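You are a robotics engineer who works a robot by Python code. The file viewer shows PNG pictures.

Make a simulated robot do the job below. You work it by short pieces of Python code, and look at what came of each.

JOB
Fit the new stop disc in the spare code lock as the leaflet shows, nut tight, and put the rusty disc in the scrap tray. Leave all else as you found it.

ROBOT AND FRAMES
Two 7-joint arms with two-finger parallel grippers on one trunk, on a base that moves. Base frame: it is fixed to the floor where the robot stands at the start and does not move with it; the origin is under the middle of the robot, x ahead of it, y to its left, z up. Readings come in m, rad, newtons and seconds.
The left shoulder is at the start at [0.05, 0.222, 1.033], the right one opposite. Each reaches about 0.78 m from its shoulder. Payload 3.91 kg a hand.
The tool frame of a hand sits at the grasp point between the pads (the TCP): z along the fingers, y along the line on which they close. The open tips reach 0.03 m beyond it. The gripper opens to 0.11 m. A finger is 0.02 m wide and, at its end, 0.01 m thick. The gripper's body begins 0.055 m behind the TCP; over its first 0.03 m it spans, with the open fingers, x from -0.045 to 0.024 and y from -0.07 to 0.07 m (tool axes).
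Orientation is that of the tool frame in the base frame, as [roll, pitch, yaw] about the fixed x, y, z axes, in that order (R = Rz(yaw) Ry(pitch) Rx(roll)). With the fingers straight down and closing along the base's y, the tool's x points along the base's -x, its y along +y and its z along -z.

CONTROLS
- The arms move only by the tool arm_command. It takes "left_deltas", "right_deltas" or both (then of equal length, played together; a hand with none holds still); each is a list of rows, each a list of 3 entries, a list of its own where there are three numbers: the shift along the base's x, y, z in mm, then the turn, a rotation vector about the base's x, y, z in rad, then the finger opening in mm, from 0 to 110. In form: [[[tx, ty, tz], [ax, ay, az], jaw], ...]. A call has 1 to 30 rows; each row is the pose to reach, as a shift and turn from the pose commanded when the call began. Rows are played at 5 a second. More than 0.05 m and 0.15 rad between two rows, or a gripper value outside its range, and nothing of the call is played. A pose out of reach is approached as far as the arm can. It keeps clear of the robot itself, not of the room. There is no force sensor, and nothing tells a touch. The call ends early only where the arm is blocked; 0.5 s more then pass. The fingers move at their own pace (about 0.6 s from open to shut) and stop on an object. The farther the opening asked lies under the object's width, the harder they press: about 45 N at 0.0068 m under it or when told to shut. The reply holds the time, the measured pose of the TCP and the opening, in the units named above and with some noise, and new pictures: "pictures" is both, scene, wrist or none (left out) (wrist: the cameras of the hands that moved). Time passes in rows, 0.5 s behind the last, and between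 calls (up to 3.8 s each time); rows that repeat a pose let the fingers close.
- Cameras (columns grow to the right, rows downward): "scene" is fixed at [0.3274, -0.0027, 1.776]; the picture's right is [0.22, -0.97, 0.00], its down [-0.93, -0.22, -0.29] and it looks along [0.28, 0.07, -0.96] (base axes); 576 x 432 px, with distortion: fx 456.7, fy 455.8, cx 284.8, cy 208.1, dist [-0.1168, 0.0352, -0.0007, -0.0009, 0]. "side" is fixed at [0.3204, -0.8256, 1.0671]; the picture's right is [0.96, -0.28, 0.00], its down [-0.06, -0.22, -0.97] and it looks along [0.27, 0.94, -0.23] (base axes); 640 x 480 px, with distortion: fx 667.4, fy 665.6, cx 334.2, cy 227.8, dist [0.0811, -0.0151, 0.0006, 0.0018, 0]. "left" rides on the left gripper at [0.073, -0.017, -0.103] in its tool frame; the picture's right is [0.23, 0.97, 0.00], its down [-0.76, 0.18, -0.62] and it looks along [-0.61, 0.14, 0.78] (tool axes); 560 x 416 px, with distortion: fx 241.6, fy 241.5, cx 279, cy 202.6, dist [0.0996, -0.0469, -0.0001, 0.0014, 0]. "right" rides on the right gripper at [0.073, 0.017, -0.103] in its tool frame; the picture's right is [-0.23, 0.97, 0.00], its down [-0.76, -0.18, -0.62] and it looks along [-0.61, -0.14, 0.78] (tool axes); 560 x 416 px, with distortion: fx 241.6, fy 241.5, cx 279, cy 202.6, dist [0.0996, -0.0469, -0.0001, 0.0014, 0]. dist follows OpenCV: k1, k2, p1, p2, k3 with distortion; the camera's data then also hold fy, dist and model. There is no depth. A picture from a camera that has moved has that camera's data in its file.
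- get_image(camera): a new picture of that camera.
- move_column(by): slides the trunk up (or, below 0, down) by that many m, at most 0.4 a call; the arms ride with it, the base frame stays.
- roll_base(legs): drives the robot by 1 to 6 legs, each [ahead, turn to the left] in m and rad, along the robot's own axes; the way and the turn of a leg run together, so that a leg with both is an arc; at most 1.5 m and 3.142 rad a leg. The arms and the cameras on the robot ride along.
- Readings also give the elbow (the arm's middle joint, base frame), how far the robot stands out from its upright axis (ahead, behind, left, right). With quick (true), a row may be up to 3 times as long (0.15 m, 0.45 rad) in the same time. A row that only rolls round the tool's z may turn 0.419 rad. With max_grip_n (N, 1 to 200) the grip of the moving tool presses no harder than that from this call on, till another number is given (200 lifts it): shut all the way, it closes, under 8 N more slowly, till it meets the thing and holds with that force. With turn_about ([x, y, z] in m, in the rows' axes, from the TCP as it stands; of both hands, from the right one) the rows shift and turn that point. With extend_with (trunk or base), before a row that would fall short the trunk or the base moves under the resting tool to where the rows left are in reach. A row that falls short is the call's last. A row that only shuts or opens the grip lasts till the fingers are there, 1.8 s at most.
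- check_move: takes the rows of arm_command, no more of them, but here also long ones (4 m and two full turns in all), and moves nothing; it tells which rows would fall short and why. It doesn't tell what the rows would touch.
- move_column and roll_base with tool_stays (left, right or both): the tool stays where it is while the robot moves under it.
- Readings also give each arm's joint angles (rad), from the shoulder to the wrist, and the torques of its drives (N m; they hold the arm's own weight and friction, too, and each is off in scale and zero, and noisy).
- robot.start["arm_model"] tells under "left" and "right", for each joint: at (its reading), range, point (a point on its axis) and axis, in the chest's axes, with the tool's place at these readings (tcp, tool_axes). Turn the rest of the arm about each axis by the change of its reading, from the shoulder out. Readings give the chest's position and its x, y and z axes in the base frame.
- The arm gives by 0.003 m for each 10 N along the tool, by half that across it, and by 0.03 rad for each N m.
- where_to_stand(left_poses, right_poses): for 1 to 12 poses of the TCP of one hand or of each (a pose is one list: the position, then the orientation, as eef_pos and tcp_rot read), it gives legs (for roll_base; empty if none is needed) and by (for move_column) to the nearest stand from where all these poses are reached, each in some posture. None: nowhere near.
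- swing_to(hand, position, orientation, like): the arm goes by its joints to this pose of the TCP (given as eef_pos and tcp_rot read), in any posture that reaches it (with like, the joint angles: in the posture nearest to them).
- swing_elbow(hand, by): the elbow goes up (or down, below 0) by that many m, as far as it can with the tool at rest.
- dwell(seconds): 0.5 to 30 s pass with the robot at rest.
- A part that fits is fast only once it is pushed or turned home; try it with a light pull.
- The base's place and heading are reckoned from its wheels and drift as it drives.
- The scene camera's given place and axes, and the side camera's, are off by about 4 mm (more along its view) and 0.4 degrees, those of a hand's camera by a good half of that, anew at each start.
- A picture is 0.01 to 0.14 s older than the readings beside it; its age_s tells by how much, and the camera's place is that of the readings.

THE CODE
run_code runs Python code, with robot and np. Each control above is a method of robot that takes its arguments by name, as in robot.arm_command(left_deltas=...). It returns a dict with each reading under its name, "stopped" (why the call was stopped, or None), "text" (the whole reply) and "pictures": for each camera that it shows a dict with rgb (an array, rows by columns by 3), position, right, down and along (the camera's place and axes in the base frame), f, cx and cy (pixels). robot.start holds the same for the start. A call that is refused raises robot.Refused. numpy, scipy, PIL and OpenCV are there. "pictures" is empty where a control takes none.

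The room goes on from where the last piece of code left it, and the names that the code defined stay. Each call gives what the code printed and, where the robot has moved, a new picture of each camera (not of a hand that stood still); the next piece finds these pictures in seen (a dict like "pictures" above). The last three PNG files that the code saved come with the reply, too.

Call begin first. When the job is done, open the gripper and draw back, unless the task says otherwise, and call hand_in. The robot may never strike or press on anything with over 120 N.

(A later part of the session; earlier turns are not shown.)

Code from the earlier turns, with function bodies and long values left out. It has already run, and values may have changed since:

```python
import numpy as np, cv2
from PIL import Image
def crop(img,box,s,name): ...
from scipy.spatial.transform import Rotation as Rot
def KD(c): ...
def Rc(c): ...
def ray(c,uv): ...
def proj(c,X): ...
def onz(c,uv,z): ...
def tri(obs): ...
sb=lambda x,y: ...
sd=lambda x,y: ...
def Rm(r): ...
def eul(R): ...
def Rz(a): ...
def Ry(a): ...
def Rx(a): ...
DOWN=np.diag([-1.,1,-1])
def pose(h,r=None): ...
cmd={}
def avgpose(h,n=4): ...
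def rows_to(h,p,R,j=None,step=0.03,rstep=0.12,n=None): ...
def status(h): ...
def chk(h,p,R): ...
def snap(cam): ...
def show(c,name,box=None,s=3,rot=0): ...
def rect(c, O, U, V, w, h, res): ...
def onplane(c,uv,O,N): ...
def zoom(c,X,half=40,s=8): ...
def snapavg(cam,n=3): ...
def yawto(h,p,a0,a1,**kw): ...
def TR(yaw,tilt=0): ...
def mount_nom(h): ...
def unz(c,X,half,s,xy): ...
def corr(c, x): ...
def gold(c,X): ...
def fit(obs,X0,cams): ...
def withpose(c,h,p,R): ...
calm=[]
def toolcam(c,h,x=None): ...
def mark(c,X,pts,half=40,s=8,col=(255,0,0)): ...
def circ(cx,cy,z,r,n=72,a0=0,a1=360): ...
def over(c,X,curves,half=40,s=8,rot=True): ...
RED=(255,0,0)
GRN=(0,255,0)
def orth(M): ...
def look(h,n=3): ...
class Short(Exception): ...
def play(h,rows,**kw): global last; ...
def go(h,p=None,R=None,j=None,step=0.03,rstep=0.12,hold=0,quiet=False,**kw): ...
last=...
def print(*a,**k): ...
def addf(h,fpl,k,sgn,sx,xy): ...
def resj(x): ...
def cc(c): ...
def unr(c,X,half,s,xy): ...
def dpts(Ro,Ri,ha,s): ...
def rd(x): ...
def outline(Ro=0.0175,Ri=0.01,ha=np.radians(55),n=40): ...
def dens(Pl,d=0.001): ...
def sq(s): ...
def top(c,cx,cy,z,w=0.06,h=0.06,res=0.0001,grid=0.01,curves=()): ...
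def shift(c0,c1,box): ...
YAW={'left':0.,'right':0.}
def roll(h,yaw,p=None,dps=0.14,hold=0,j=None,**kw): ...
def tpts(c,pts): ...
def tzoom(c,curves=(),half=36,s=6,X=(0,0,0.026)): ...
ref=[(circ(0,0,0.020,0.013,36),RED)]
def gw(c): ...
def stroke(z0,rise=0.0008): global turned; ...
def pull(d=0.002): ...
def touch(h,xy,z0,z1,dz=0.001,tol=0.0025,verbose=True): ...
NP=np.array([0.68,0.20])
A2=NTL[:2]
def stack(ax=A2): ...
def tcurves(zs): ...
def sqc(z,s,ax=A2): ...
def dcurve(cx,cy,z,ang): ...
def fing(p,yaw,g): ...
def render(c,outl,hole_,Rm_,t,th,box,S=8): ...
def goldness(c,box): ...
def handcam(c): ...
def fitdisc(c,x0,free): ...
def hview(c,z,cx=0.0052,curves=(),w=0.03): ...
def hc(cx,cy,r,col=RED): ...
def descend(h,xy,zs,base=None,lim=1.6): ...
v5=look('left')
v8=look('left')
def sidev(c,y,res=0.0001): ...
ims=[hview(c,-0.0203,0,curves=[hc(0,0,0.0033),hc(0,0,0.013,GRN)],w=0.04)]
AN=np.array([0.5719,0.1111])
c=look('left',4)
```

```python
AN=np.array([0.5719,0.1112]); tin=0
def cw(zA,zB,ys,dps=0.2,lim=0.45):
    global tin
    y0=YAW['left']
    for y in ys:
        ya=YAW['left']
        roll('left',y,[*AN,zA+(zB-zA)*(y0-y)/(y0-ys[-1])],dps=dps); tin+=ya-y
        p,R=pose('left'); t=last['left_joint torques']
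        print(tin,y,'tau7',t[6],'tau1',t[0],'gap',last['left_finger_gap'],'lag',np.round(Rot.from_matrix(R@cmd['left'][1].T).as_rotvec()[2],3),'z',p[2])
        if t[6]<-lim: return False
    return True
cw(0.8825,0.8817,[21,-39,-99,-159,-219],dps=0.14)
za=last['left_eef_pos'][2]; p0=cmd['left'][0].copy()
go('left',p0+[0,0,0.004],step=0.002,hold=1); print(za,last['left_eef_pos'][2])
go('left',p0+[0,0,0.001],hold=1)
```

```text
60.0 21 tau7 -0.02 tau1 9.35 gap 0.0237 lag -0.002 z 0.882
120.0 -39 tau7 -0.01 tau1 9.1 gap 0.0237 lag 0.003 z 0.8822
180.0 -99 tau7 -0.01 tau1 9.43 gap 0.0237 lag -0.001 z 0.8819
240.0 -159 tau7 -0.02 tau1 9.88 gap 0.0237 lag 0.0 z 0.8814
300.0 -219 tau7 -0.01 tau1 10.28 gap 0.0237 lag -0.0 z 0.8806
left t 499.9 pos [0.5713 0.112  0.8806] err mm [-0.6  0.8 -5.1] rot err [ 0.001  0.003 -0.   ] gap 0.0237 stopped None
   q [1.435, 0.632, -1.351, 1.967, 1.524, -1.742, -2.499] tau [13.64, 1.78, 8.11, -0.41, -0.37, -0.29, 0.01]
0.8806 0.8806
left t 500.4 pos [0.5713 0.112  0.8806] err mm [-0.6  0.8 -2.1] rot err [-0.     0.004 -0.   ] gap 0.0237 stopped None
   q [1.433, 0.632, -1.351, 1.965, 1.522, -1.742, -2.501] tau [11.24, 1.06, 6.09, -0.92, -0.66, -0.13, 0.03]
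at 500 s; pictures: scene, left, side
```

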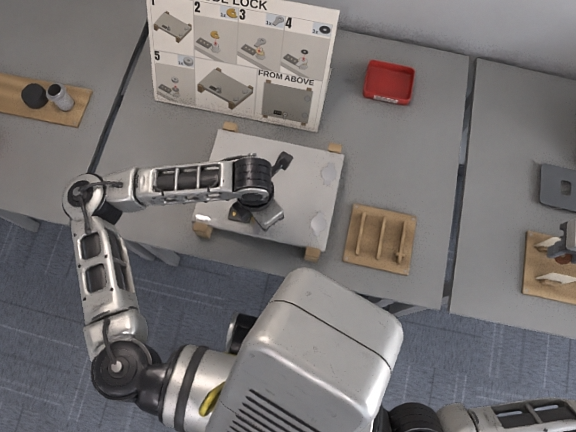

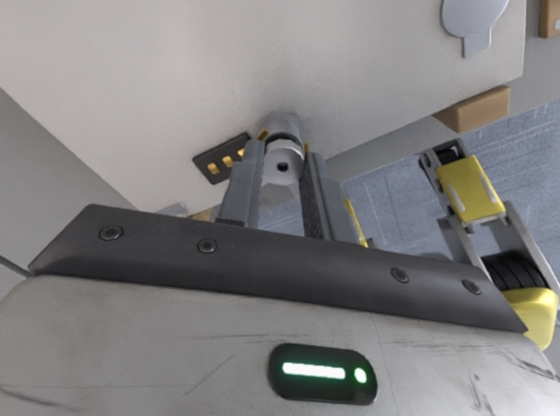

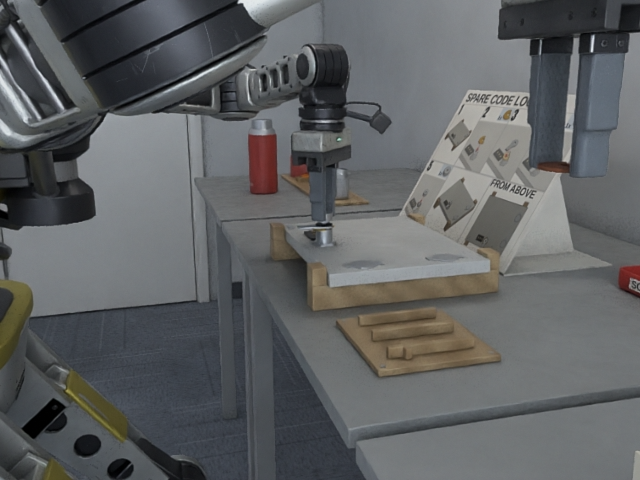

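```python
def regrip(z,yaw=81):
    go('left',j=45,hold=3,quiet=True)
    roll('left',yaw,[*AN,z],dps=0.35,hold=1)
    go('left',j=0,hold=5,quiet=True)
z=0.8818
for k in range(3):
    regrip(z)
    ok=cw(z,z-0.0008,[21,-39,-99,-159,-219] if k<2 else list(range(51,-220,-30)),dps=0.18,lim=0.2); z-=0.0008
    if not ok: break
c=look('left',4); Image.fromarray(tzoom(c,ref,45,7)).save('a.png')
show(snapavg('side',4),'b.png',(290,185,360,255),10)
```

```text
360.0 21 tau7 -0.01 tau1 11.43 gap 0.0257 lag -0.001 z 0.8788
420.0 -39 tau7 0.0 tau1 11.62 gap 0.0256 lag -0.003 z 0.8793
480.0 -99 tau7 0.03 tau1 10.93 gap 0.0256 lag -0.001 z 0.8792
540.0 -159 tau7 0.01 tau1 11.46 gap 0.0256 lag -0.006 z 0.8789
600.0 -219 tau7 -0.05 tau1 11.09 gap 0.0256 lag -0.004 z 0.8787
660.0 21 tau7 -0.02 tau1 11.1 gap 0.0254 lag 0.0 z 0.8786
720.0 -39 tau7 -0.02 tau1 10.9 gap 0.0254 lag -0.002 z 0.8788
780.0 -99 tau7 -0.01 tau1 11.19 gap 0.0254 lag -0.008 z 0.8786
840.0 -159 tau7 -0.01 tau1 11.14 gap 0.0256 lag -0.005 z 0.8782
900.0 -219 tau7 -0.03 tau1 11.53 gap 0.0256 lag -0.002 z 0.8781
930.0 51 tau7 0.04 tau1 11.67 gap 0.024 lag -0.005 z 0.8772
960.0 21 tau7 -0.06 tau1 11.47 gap 0.024 lag 0.002 z 0.8772
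990.0 -9 tau7 -0.02 tau1 11.53 gap 0.024 lag -0.004 z 0.8778
1020.0 -39 tau7 -0.05 tau1 11.35 gap 0.024 lag 0.001 z 0.8777
1050.0 -69 tau7 -0.03 tau1 11.6 gap 0.024 lag -0.002 z 0.8776
1080.0 -99 tau7 -0.01 tau1 12.24 gap 0.024 lag -0.003 z 0.8767
1110.0 -129 tau7 -0.02 tau1 12.3 gap 0.024 lag 0.001 z 0.8766
1140.0 -159 tau7 -0.01 tau1 11.56 gap 0.024 lag -0.006 z 0.8765
1170.0 -189 tau7 -0.03 tau1 11.39 gap 0.024 lag -0.008 z 0.877
1200.0 -219 tau7 0.01 tau1 11.56 gap 0.024 lag -0.002 z 0.8769
at 546 s; pictures: scene, left, side, a.png, b.png
```

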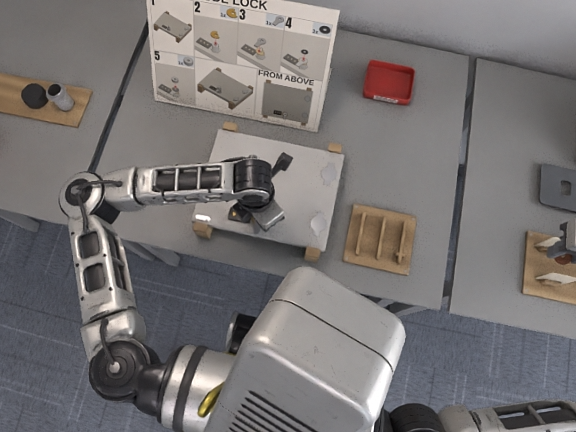

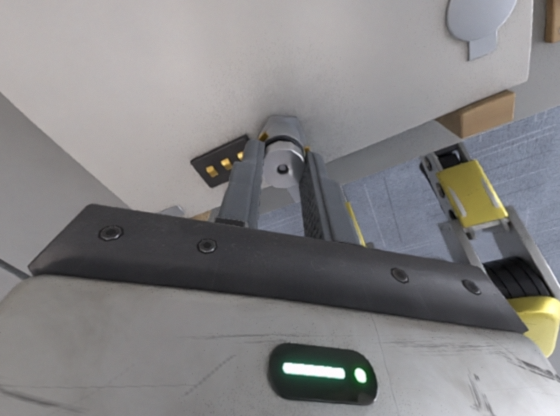

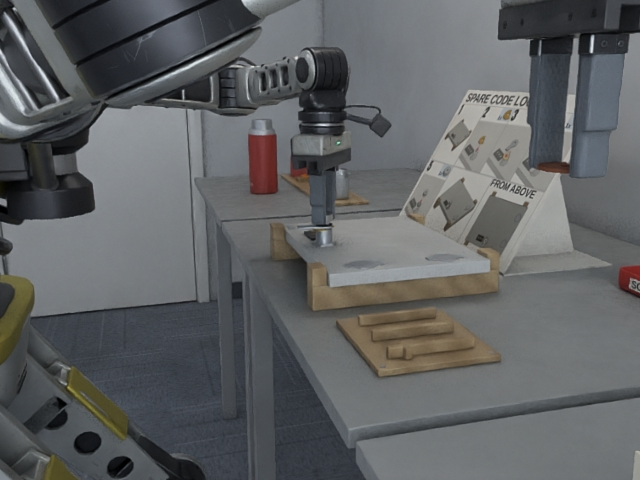

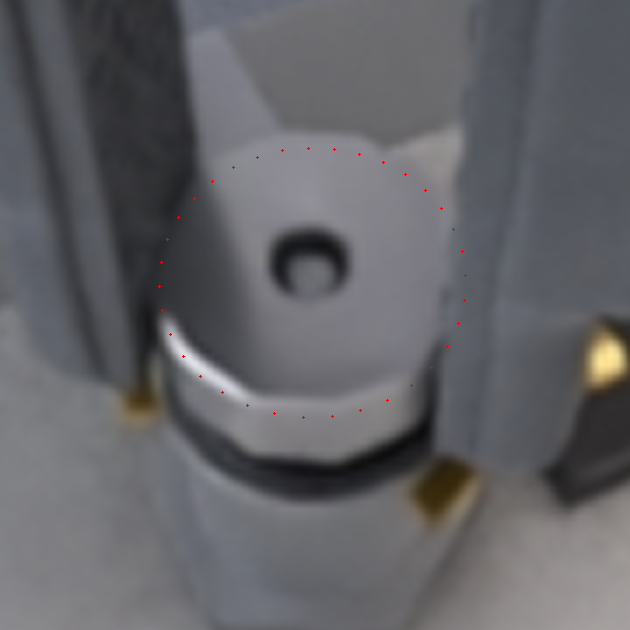

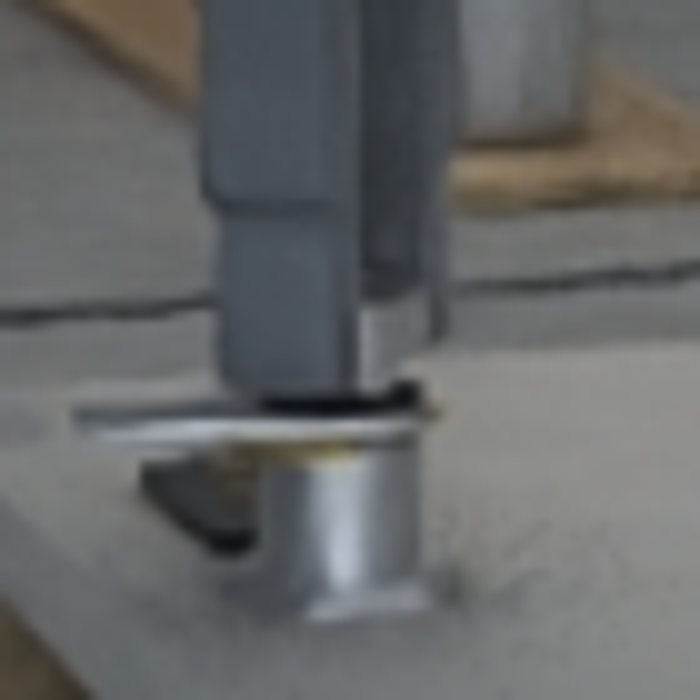

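```python
regrip(0.8795)
ok=cw(0.8795,0.8785,list(range(69,-220,-12)),dps=0.07,lim=0.25)
c=look('left',4); Image.fromarray(tzoom(c,ref,45,7)).save('a.png')
show(snapavg('side',4),'b.png',(290,185,360,255),10)
```

```text
1212.0 69 tau7 0.0 tau1 12.67 gap 0.0256 lag 0.002 z 0.8772
1224.0 57 tau7 -0.07 tau1 11.13 gap 0.0256 lag 0.003 z 0.8772
1236.0 45 tau7 -0.01 tau1 11.7 gap 0.0256 lag 0.001 z 0.8771
1248.0 33 tau7 -0.01 tau1 11.18 gap 0.0256 lag 0.003 z 0.8771
1260.0 21 tau7 -0.05 tau1 10.87 gap 0.0255 lag 0.003 z 0.8771
1272.0 9 tau7 -0.02 tau1 10.88 gap 0.0255 lag 0.007 z 0.877
1284.0 -3 tau7 -0.02 tau1 11.42 gap 0.0255 lag 0.003 z 0.877
1296.0 -15 tau7 -0.06 tau1 11.49 gap 0.0255 lag -0.002 z 0.877
1308.0 -27 tau7 -0.04 tau1 10.04 gap 0.0255 lag -0.0 z 0.877
1320.0 -39 tau7 -0.04 tau1 11.21 gap 0.0255 lag 0.0 z 0.876
1332.0 -51 tau7 -0.03 tau1 11.18 gap 0.0255 lag 0.001 z 0.876
1344.0 -63 tau7 -0.08 tau1 11.63 gap 0.0255 lag 0.001 z 0.876
1356.0 -75 tau7 -0.13 tau1 11.99 gap 0.0255 lag 0.0 z 0.876
1368.0 -87 tau7 -0.06 tau1 12.12 gap 0.0255 lag 0.003 z 0.8773
1380.0 -99 tau7 -0.09 tau1 11.47 gap 0.0255 lag 0.006 z 0.8773
1392.0 -111 tau7 -0.07 tau1 11.39 gap 0.0255 lag -0.001 z 0.8773
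1404.0 -123 tau7 -0.12 tau1 12.22 gap 0.0255 lag 0.0 z 0.8773
1416.0 -135 tau7 -0.17 tau1 12.02 gap 0.0255 lag 0.001 z 0.8772
1428.0 -147 tau7 -0.14 tau1 12.56 gap 0.0255 lag -0.001 z 0.8772
1440.0 -159 tau7 -0.17 tau1 12.48 gap 0.0255 lag 0.005 z 0.8757
1452.0 -171 tau7 -0.18 tau1 12.46 gap 0.0255 lag 0.002 z 0.8757
1464.0 -183 tau7 -0.2 tau1 12.37 gap 0.0255 lag 0.003 z 0.8757
1476.0 -195 tau7 -0.28 tau1 12.36 gap 0.0255 lag 0.006 z 0.8757
at 574 s; pictures: scene, left, side, a.png, b.png
```

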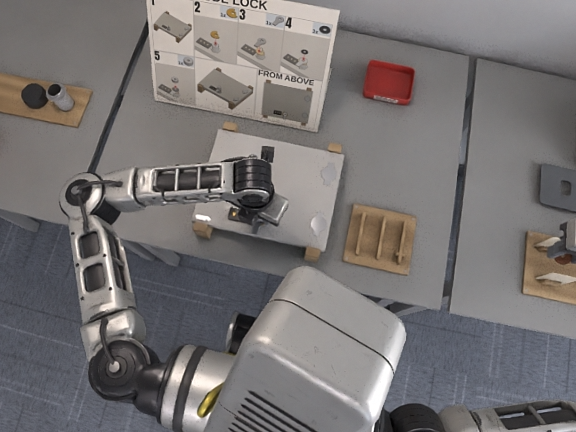

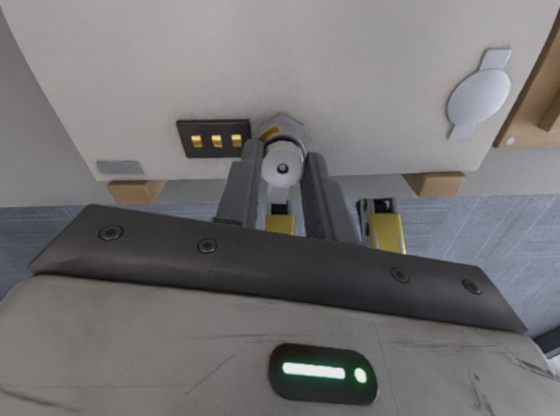

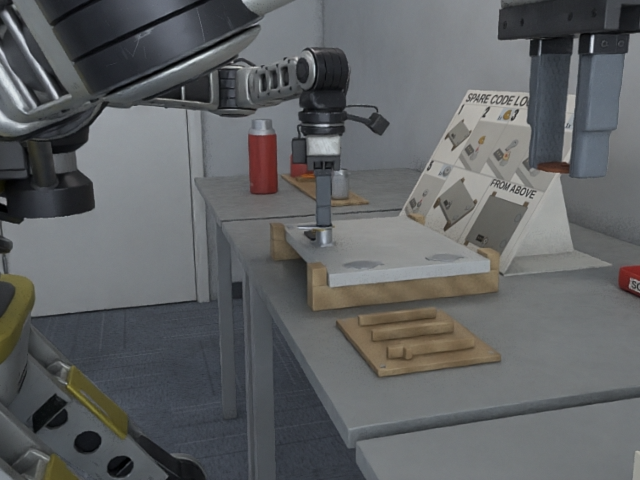

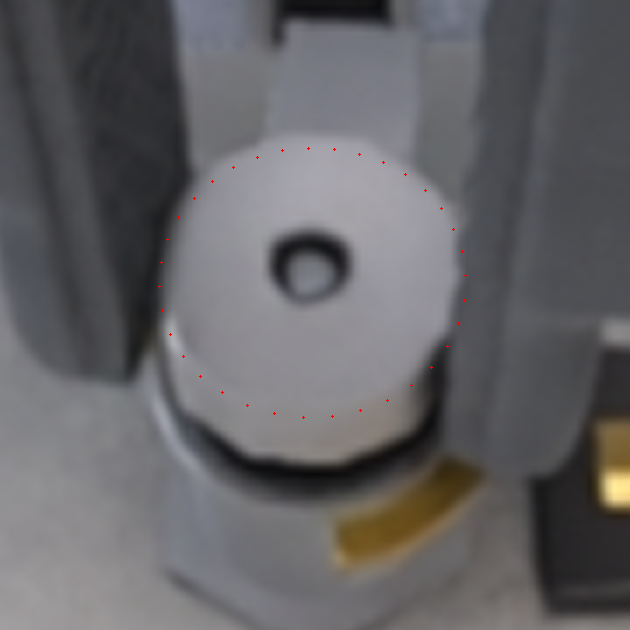

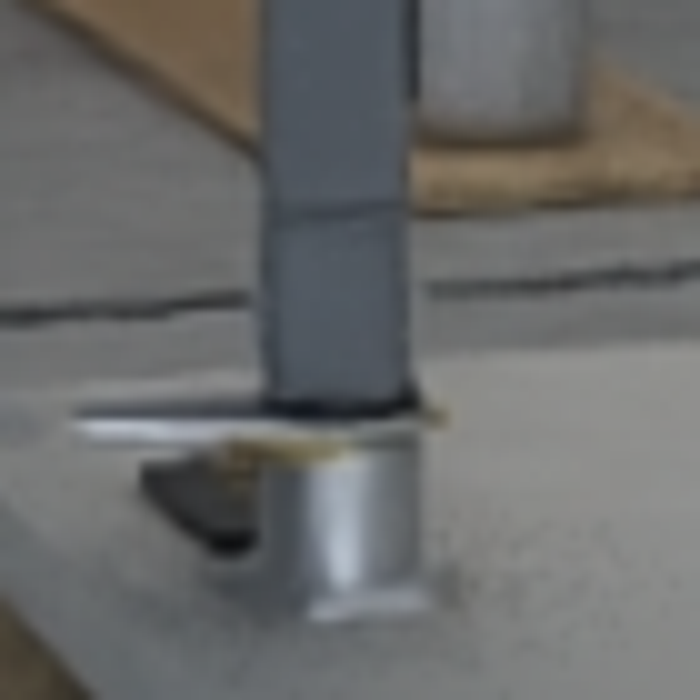

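```python
ims=[top(cc(c),A2[0]-0.012,A2[1],0.8411,0.05,0.07,0.00012,grid=0.005)]
for y in (-203,-211,-219,-227,-235):
    ok=cw(0.8778,0.8778,[y],dps=0.04,lim=0.42)
    ts=[robot.dwell(seconds=0.5)['left_joint torques'][6] for i in range(3)]; print('   hold',ts)
    if not ok or np.mean(ts)<-0.4: break
c=look('left',4); ims.append(top(cc(c),A2[0]-0.012,A2[1],0.8411,0.05,0.07,0.00012,grid=0.005))
Image.fromarray(np.hstack(ims)).save('a.png')
show(snapavg('side',4),'b.png',(290,185,360,255),10)
```

```text
1484.0 -203 tau7 -0.27 tau1 11.5 gap 0.0255 lag 0.008 z 0.8757
   hold [-0.15, -0.07, -0.08]
1492.0 -211 tau7 -0.25 tau1 11.95 gap 0.0254 lag 0.01 z 0.8756
   hold [-0.16, -0.12, -0.11]
1500.0 -219 tau7 -0.34 tau1 11.96 gap 0.0254 lag 0.008 z 0.8758
   hold [-0.14, -0.1, -0.06]
1508.0 -227 tau7 -0.38 tau1 13.29 gap 0.0254 lag 0.009 z 0.8758
   hold [-0.2, -0.08, -0.08]
1516.0 -235 tau7 -0.35 tau1 11.9 gap 0.0254 lag 0.01 z 0.8758
   hold [-0.18, -0.08, -0.07]
at 587 s; pictures: scene, left, side, a.png, b.png
```

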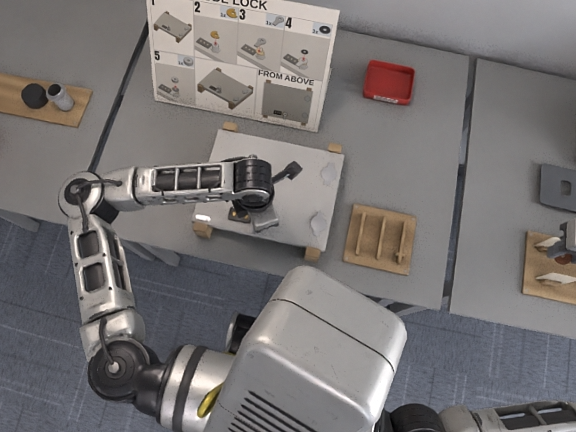

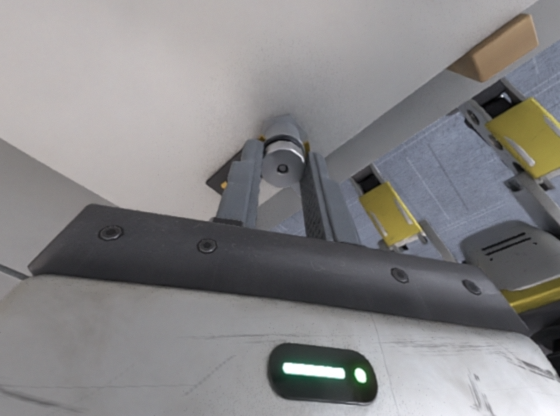

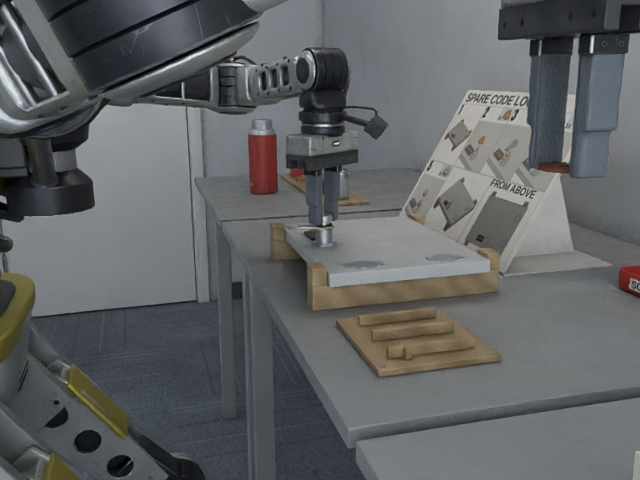

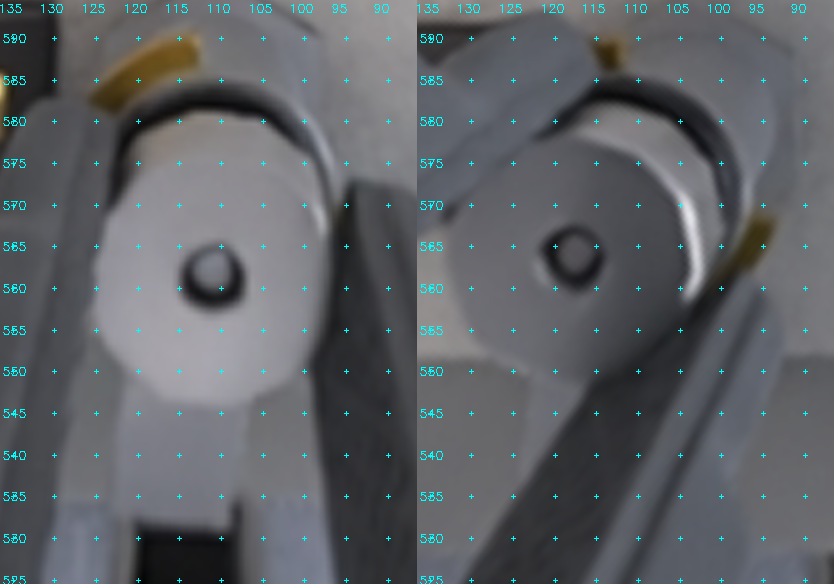

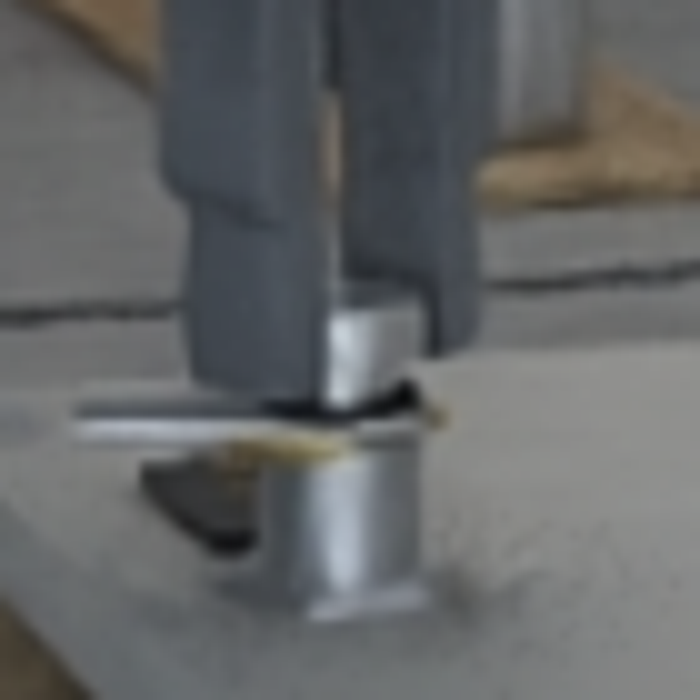

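```python
go('left',j=45,hold=3,quiet=True)
go('left',[*AN,0.905],step=0.01,quiet=True)
roll('left',-90,dps=0.3,j=110)
go('left',[0.574,0.108,0.885],TR(-90,25),hold=1,quiet=True)
go('left',[0.574,0.108,0.865],TR(-90,45),hold=2); v9=look('left')
go('left',[0.574,0.108,0.90],step=0.012,quiet=True)
go('left',[0.60,0.1112,0.895],DOWN,hold=2); YAW['left']=0; v10=look('left')
Image.fromarray(np.hstack([sidev(calm[9],A2[1]+0.012),sidev(v9,A2[1]+0.012),top(cc(v10),A2[0]-0.012,A2[1],0.8411,0.05,0.072,0.00012,grid=0.005)[:600]])).save('a.png')
```

```text
left t 594.0 pos [0.5742 0.109  0.8633] err mm [ 0.2  1.  -1.7] rot err [-0.001 -0.003 -0.   ] gap 0.1099 stopped None
   q [1.042, 1.005, -1.152, 2.007, 1.813, -1.031, -0.759] tau [9.34, 3.36, 6.52, 1.4, 0.52, 0.2, 0.09]
left t 598.5 pos [0.6004 0.1112 0.8929] err mm [ 0.4  0.  -2.1] rot err [-0.001  0.005 -0.004] gap 0.1099 stopped None
   q [1.47, 0.6, -1.37, 1.84, 1.532, -1.731, 1.23] tau [12.32, 1.15, 6.21, 0.28, -0.02, -0.05, -0.04]
at 599 s; pictures: scene, left, side, a.png
```

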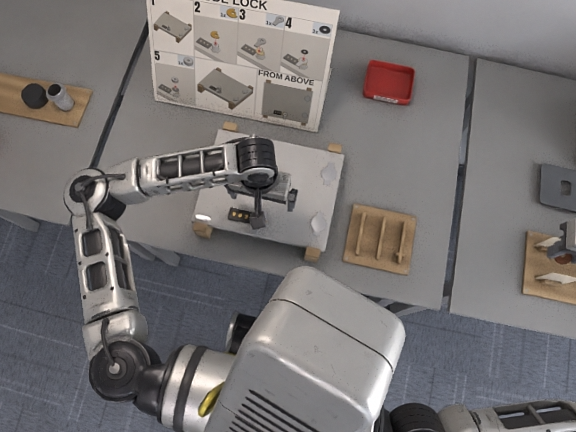

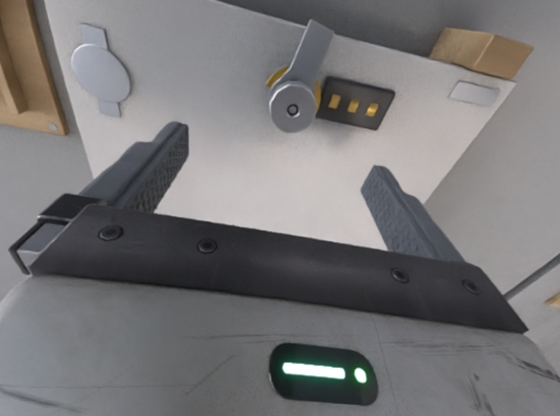

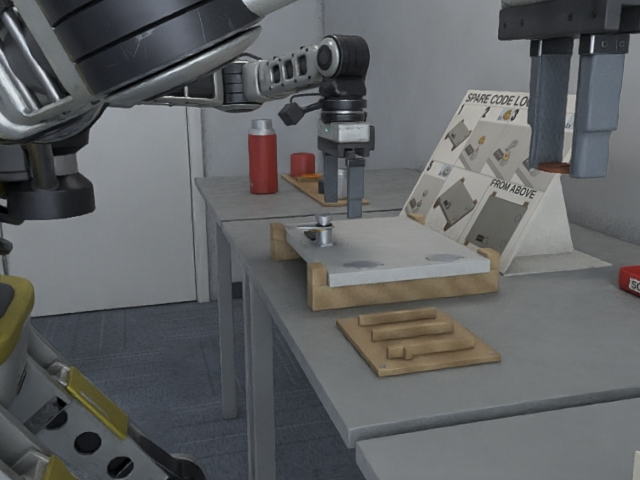

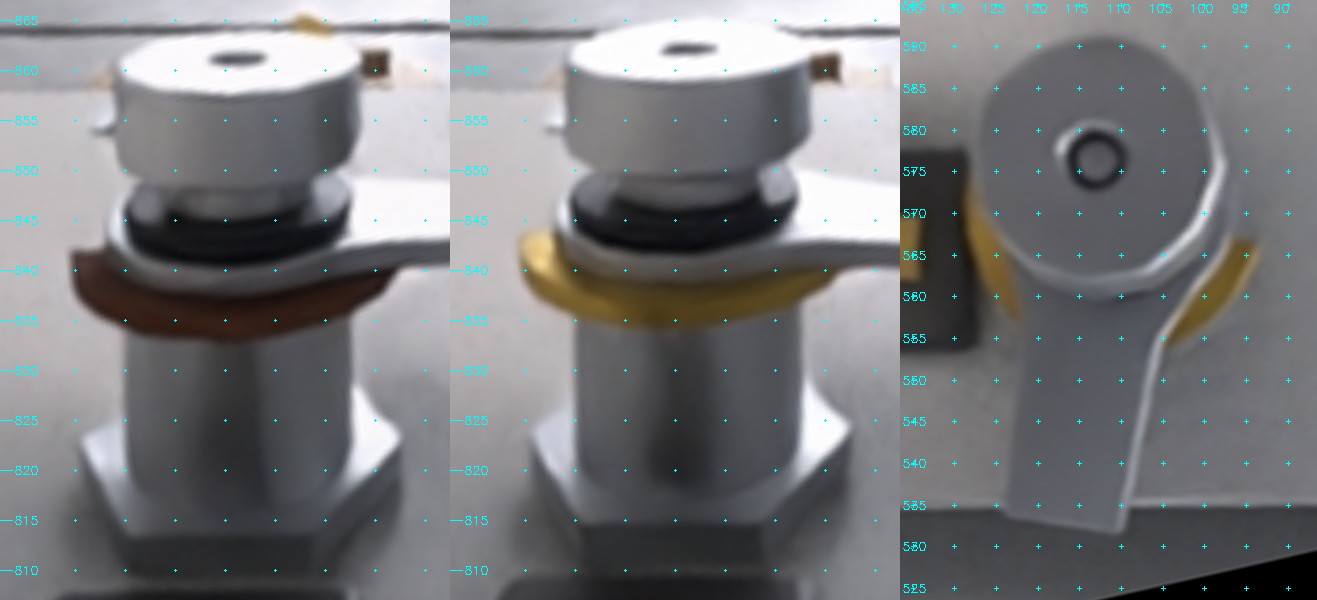

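```python
roll('left',47,[*AN,0.895],j=45,dps=0.2)
go('left',[*AN,0.8795],step=0.005,hold=1,quiet=True)
go('left',j=0,hold=6)
ims=[top(cc(look('left')),A2[0]-0.012,A2[1],0.8411,0.05,0.07,0.00012,grid=0.005)]
for y in range(39,-30,-8):
    ok=cw(0.8788,0.8788,[y],dps=0.04,lim=0.52)
    if not ok: break
ims.append(top(cc(look('left')),A2[0]-0.012,A2[1],0.8411,0.05,0.07,0.00012,grid=0.005))
Image.fromarray(np.hstack(ims)).save('a.png')
```

```text
Traceback (most recent call last):
  File "code75", line 2, in <module>
    roll('left',47,[*AN,0.895],j=45,dps=0.2)
    ~~~~^^^^^^^^^^^^^^^^^^^^^^^^^^^^^^^^^^^^
  File "code30", line 18, in roll
    play(h,rows,**kw); YAW[h]=y0+(yaw-y0)*i/n
    ~~~~^^^^^^^^^^^^^
  File "code19", line 6, in play
    last=robot.arm_command(**{h+'_deltas':rows},**kw)
Refused: row 1 steps farther than a row can; nothing moved
at 599 s; pictures: scene, side
```

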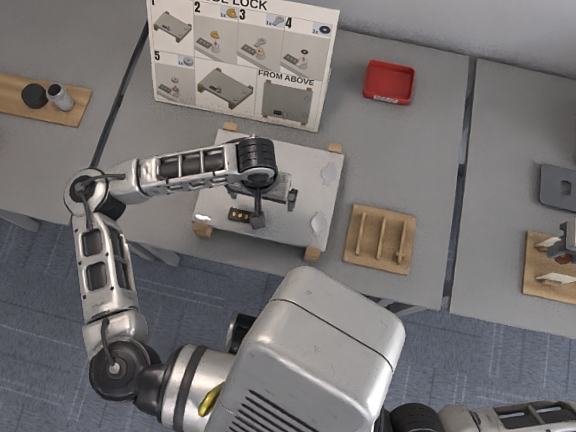

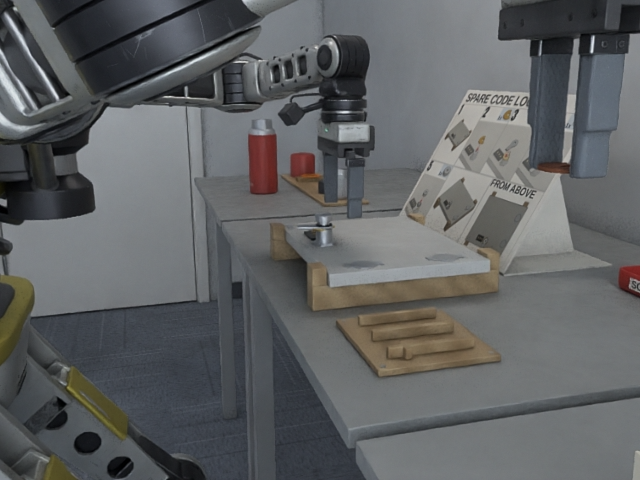

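```python
roll('left',47,[*AN,0.897],j=45,dps=0.13)
go('left',[*AN,0.8795],step=0.005,hold=1,quiet=True)
go('left',j=0,hold=6)
ims=[top(cc(look('left')),A2[0]-0.012,A2[1],0.8411,0.05,0.07,0.00012,grid=0.005)]
for y in range(39,-30,-8):
    ok=cw(0.8788,0.8788,[y],dps=0.04,lim=0.52)
    if not ok: break
ims.append(top(cc(look('left')),A2[0]-0.012,A2[1],0.8411,0.05,0.07,0.00012,grid=0.005))
Image.fromarray(np.hstack(ims)).save('a.png')
```

```text
left t 603.2 pos [0.5714 0.1109 0.8748] err mm [-0.5 -0.3 -4.7] rot err [-0.001 -0.001  0.001] gap 0.024 stopped None
   q [1.398, 0.635, -1.37, 1.969, 1.478, -1.712, 2.138] tau [10.87, 0.78, 5.55, 0.64, 0.04, -0.17, -0.01]
1524.0 39 tau7 -0.11 tau1 13.62 gap 0.024 lag 0.007 z 0.8748
1532.0 31 tau7 -0.4 tau1 14.61 gap 0.024 lag 0.012 z 0.8748
1540.0 23 tau7 -0.39 tau1 14.15 gap 0.024 lag 0.014 z 0.8748
1548.0 15 tau7 -0.43 tau1 13.71 gap 0.024 lag 0.013 z 0.8749
1556.0 7 tau7 -0.48 tau1 14.29 gap 0.024 lag 0.017 z 0.8749
1564.0 -1 tau7 -0.59 tau1 13.14 gap 0.0247 lag 0.02 z 0.8762
at 610 s; pictures: scene, left, side, a.png
```

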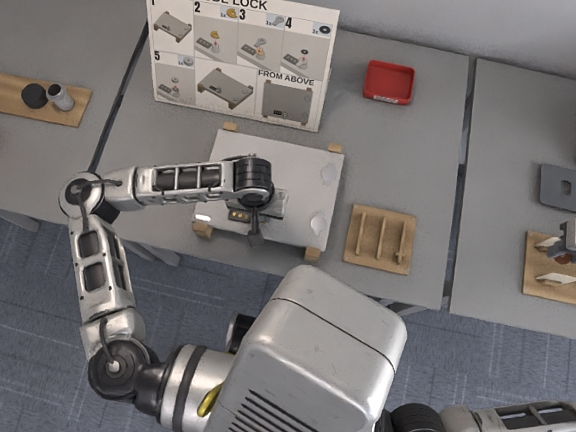

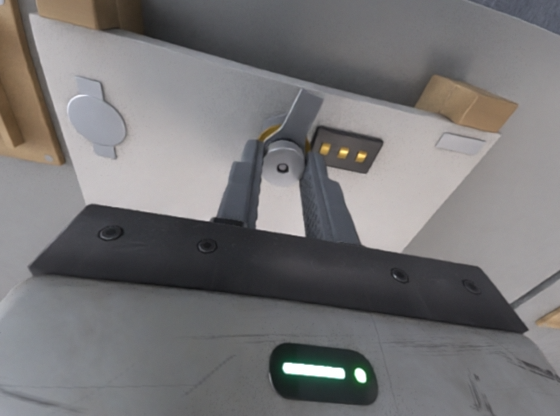

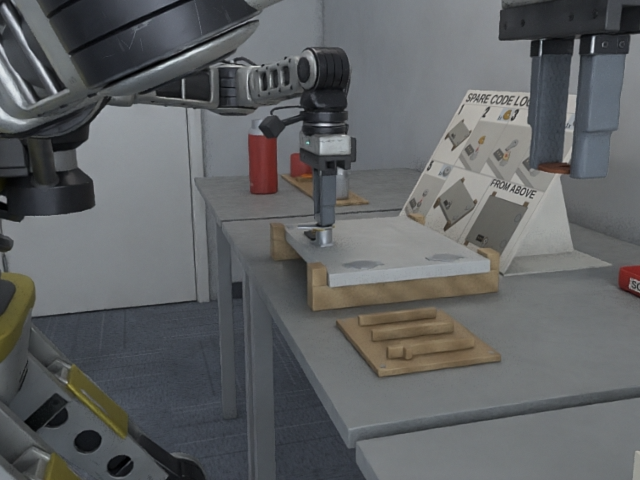

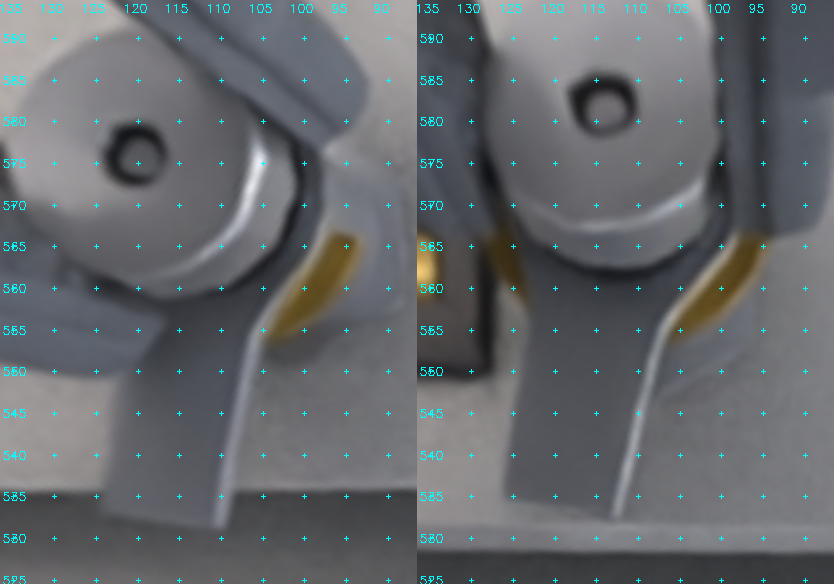

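```python
go('left',j=45,hold=3)
go('left',[*AN,0.90],step=0.008,quiet=True)
roll('left',0,[0.60,0.1112,0.895],j=60,hold=2); status('left'); v11=look('left')
last=robot.dwell(seconds=10); v12=look('left')
def guide(ang): return [(dens(np.array([[-0.039,0.007,0],[-0.015,0.0078,0],[-0.015,-0.0078,0],[-0.039,-0.007,0]]),0.002)@Rz(np.radians(ang)).T+[*A2,0],RED)]
Image.fromarray(np.hstack([top(cc(c),A2[0]-0.012,A2[1],0.8411,0.05,0.072,0.0001,grid=0.005,curves=guide(-11)) for c in (v11,v12)])).save('a.png')
```

```text
left t 611.9 pos [0.5702 0.1122 0.8776] err mm [-1.7  1.  -1.2] rot err [-0.006  0.002 -0.001] gap 0.0448 stopped None
   q [1.424, 0.642, -1.393, 1.969, 1.499, -1.696, 1.3] tau [10.93, 1.28, 5.67, 0.06, -0.02, -0.09, 0.03]
left t 613.9 pos [0.6012 0.1118 0.8925] err mm [ 1.2  0.6 -2.5] rot err [-0.003  0.001 -0.005] gap 0.0601 stopped None
   q [1.456, 0.602, -1.37, 1.841, 1.517, -1.724, 1.227] tau [11.56, 1.11, 6.04, 0.41, -0.01, -0.11, 0.06]
at 624 s; pictures: scene, left, side, a.png
```

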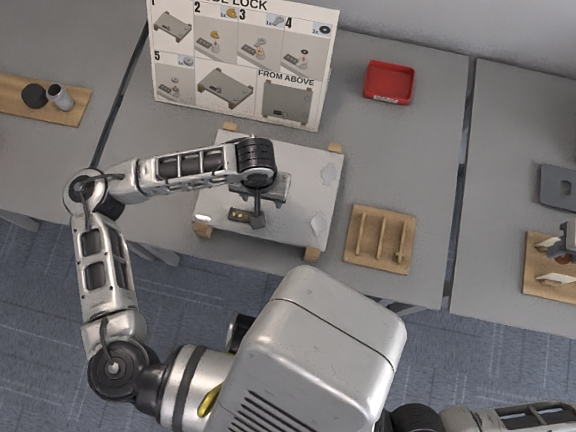

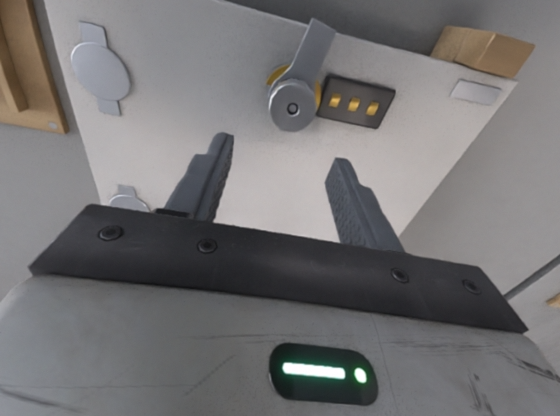

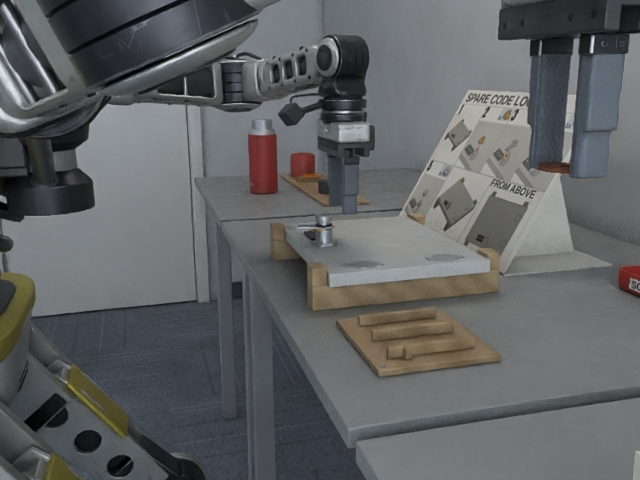

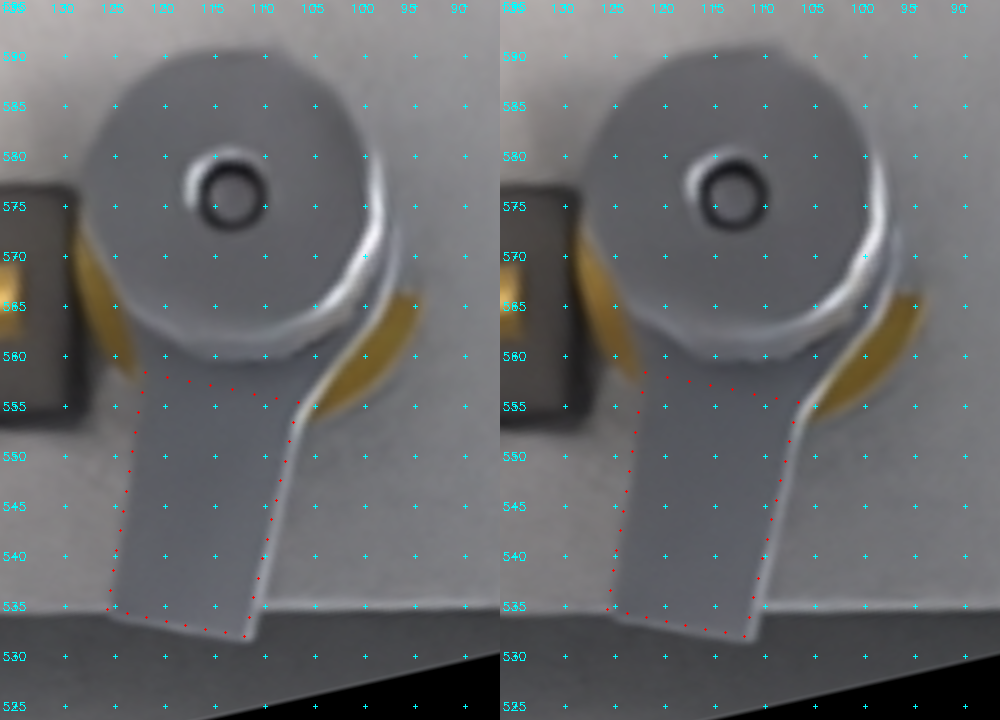

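```python
go('left',[0.534,0.141,0.90],j=0,hold=4,quiet=True)
go('left',[0.534,0.141,0.864],step=0.006,hold=1)
ims=[];t0=last['left_joint torques']
for y in np.arange(0.137,0.1285,-0.001):
    go('left',[0.534,y,0.864],hold=2,quiet=True); t=last['left_joint torques']; p=pose('left')[0]
    print('%.3f'%y,np.round((p-cmd['left'][0])*1000,1),t)
    if abs(t[5]-t0[5])>6: break
c=look('left'); Image.fromarray(top(cc(c),A2[0]-0.022,A2[1],0.8411,0.05,0.06,0.0001,grid=0.005,curves=guide(0))).save('a.png')
```

```text
left t 627.1 pos [0.5341 0.1424 0.8624] err mm [ 0.1  1.4 -1.6] rot err [-0.003  0.    -0.004] gap 0.0 stopped None
   q [1.393, 0.784, -1.405, 2.154, 1.487, -1.67, 1.358] tau [9.6, 0.44, 5.65, -0.2, 0.0, -0.11, 0.0]
0.137 [-0.4 -0.4  0. ] [10.09, 1.54, 5.78, 0.5, 0.02, -0.12, 0.02]
0.136 [-0.2 -0.4 -1.4] [10.16, 0.66, 5.5, -0.17, -0.01, -0.23, 0.06]
0.135 [ 0.8  0.3 -0.3] [10.01, 0.86, 5.66, 0.06, 0.03, -0.16, 0.04]
0.134 [ 0.8  1.2 -0.3] [9.96, 1.07, 5.35, 0.18, 0.04, -0.16, 0.04]
0.133 [-1.1  1.5 -1.3] [10.49, -0.12, 5.49, 0.29, 0.1, 0.26, 0.01]
0.132 [-1.1  2.1 -1.3] [9.85, -0.89, 5.39, 0.1, -0.1, 0.82, 0.01]
0.131 [-1.1  3.  -1.3] [9.36, -1.28, 5.26, 0.9, 0.35, 0.93, 0.04]
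0.130 [-0.5  3.6 -1.6] [9.97, -2.03, 6.31, 0.75, 0.4, 1.24, 0.05]
0.129 [-0.5  4.2 -1.5] [9.9, -2.96, 6.53, 0.82, 0.4, 1.74, 0.02]
at 634 s; pictures: scene, left, side, a.png
```

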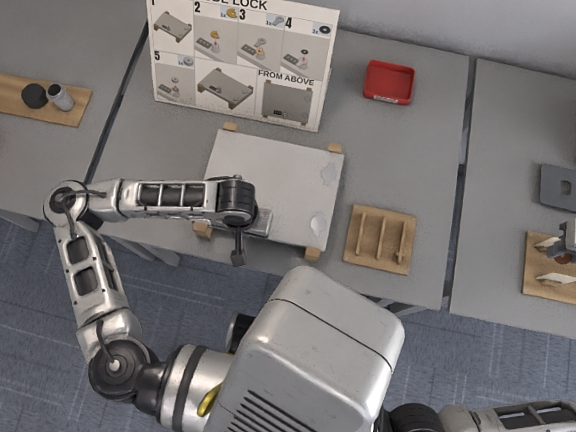

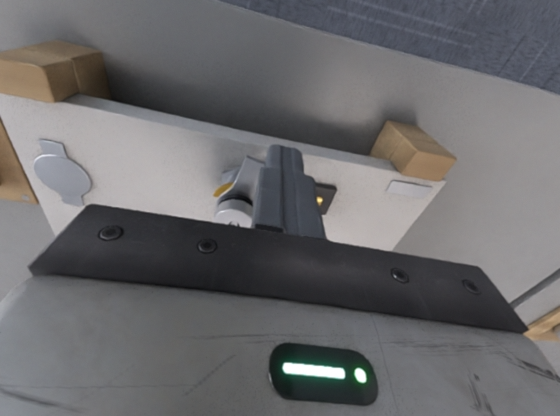

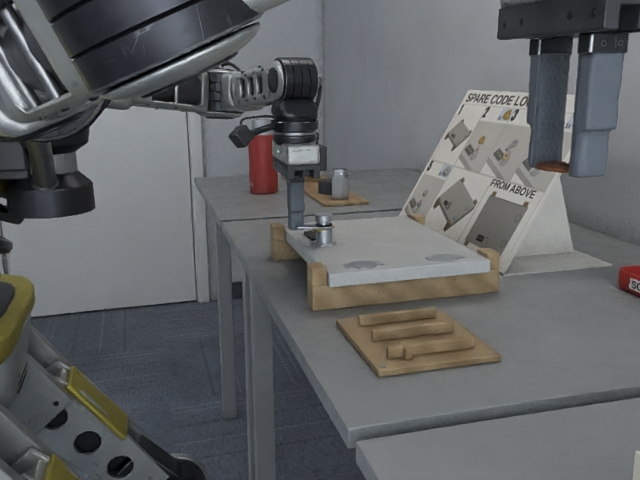

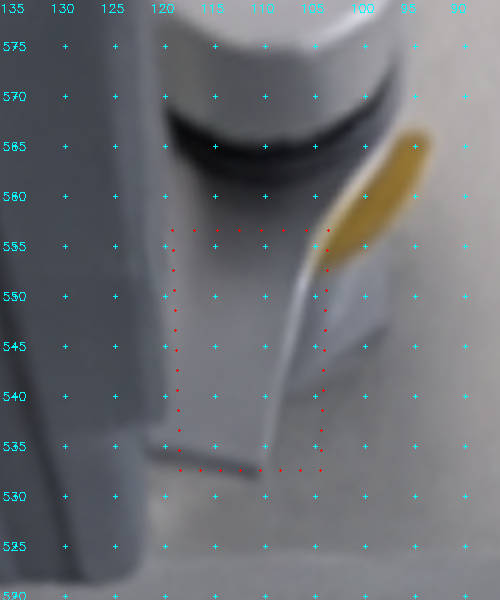

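```python
for y in np.arange(0.128,0.1165,-0.001):
    go('left',[0.534,y,0.864],hold=3,quiet=True); t=last['left_joint torques']; p=pose('left')[0]
    print('%.3f'%y,p,np.round((p-cmd['left'][0])*1000,1),t)
    if abs(t[5]-t0[5])>5.5 or p[1]<0.1292: break
c=look('left'); c=dict(c['raw'],h='left')
Image.fromarray(top(cc(c),A2[0]-0.022,A2[1],0.8411,0.05,0.06,0.0001,grid=0.005,curves=guide(0))).save('a.png')
```

```text
0.128 [0.5338 0.1325 0.8637] [-0.2  4.5 -0.3] [9.33, -3.63, 6.17, 0.84, 0.31, 2.25, 0.05]
0.127 [0.5338 0.1324 0.8637] [-0.2  5.4 -0.3] [9.66, -3.98, 6.91, 1.15, 0.41, 2.3, 0.05]
0.126 [0.5338 0.132  0.863 ] [-0.2  6.  -1. ] [9.8, -5.07, 7.18, 1.2, 0.7, 2.94, 0.04]
0.125 [0.5337 0.1318 0.863 ] [-0.3  6.8 -1. ] [9.54, -4.79, 7.2, 1.64, 0.74, 3.09, 0.01]
0.124 [0.5337 0.1315 0.863 ] [-0.3  7.5 -1. ] [9.82, -6.19, 7.67, 1.33, 0.73, 3.52, 0.01]
0.123 [0.5344 0.1323 0.8636] [ 0.4  9.3 -0.4] [9.63, -6.44, 7.65, 1.46, 0.65, 3.87, 0.03]
0.122 [0.5345 0.1319 0.8636] [ 0.5  9.9 -0.4] [9.76, -7.22, 8.28, 1.6, 0.61, 4.4, 0.04]
0.121 [0.5332 0.1296 0.8632] [-0.8  8.6 -0.8] [9.67, -8.28, 8.15, 2.19, 0.95, 4.89, 0.02]
0.120 [0.5332 0.1294 0.8633] [-0.8  9.4 -0.7] [9.39, -9.46, 8.65, 2.22, 0.98, 5.36, -0.01]
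0.119 [0.5332 0.1293 0.8633] [-0.8 10.3 -0.7] [9.41, -9.06, 8.77, 2.28, 0.94, 5.45, 0.04]
at 643 s; pictures: scene, side, a.png
```

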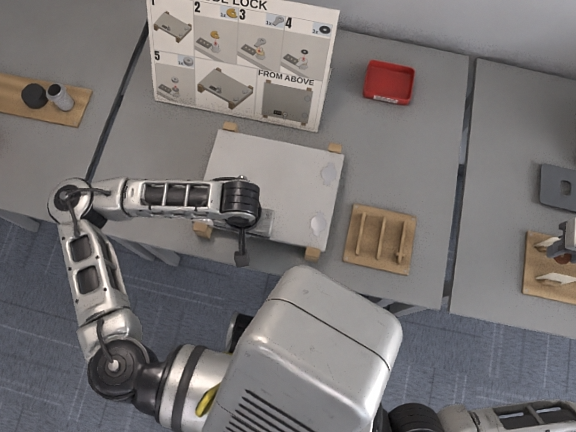

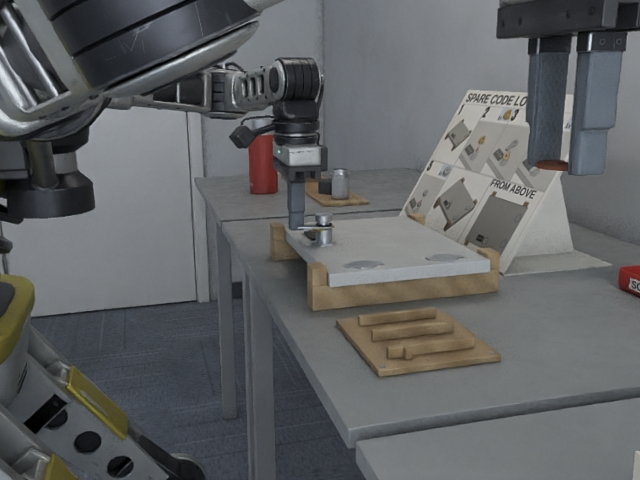

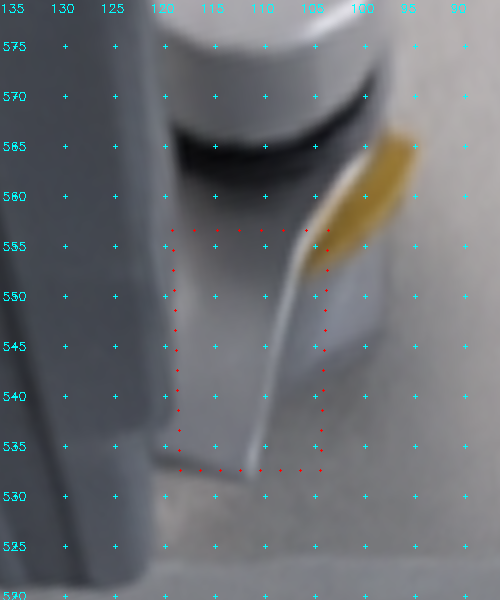

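```python
go('left',[0.534,0.141,0.864],step=0.002,hold=2)
go('left',[0.534,0.141,0.905],step=0.01,quiet=True)
go('left',[0.60,0.1112,0.90],j=45,quiet=True)
go('left',[0.60,0.1112,0.895],hold=2); v13=look('left')
def camview(c,ang=0): return top(cc(c),A2[0]-0.012,A2[1],0.8411,0.05,0.072,0.00012,grid=0.005,curves=guide(ang))
ims=[camview(v13)]
roll('left',-91,[*AN,0.897],dps=0.13)
go('left',[*AN,0.880],step=0.004,hold=2)
ims.append(tzoom(look('left'),ref,50,6))
Image.fromarray(np.hstack([i[:600] for i in ims])).save('a.png')
```

```text
left t 645.3 pos [0.532  0.1407 0.8635] err mm [-2.  -0.3 -0.5] rot err [-0.005  0.001 -0.003] gap 0.0 stopped None
   q [1.386, 0.785, -1.398, 2.157, 1.485, -1.674, 1.358] tau [9.49, 1.04, 5.52, 0.2, 0.03, -0.23, 0.06]
left t 648.5 pos [0.6    0.1104 0.8931] err mm [ 0.  -0.8 -1.9] rot err [-0.005  0.001 -0.003] gap 0.0451 stopped None
   q [1.485, 0.602, -1.388, 1.845, 1.541, -1.716, 1.237] tau [11.88, 0.68, 5.84, 0.2, 0.04, -0.23, 0.06]
left t 653.1 pos [0.5721 0.112  0.8799] err mm [ 0.2  0.8 -0.1] rot err [ 0.     0.003 -0.   ] gap 0.0451 stopped None
   q [1.464, 0.641, -1.4, 1.963, 1.534, -1.703, -0.269] tau [10.77, 1.08, 6.05, -0.15, 0.04, -0.19, 0.02]
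at 653 s; pictures: scene, left, side, a.png
```

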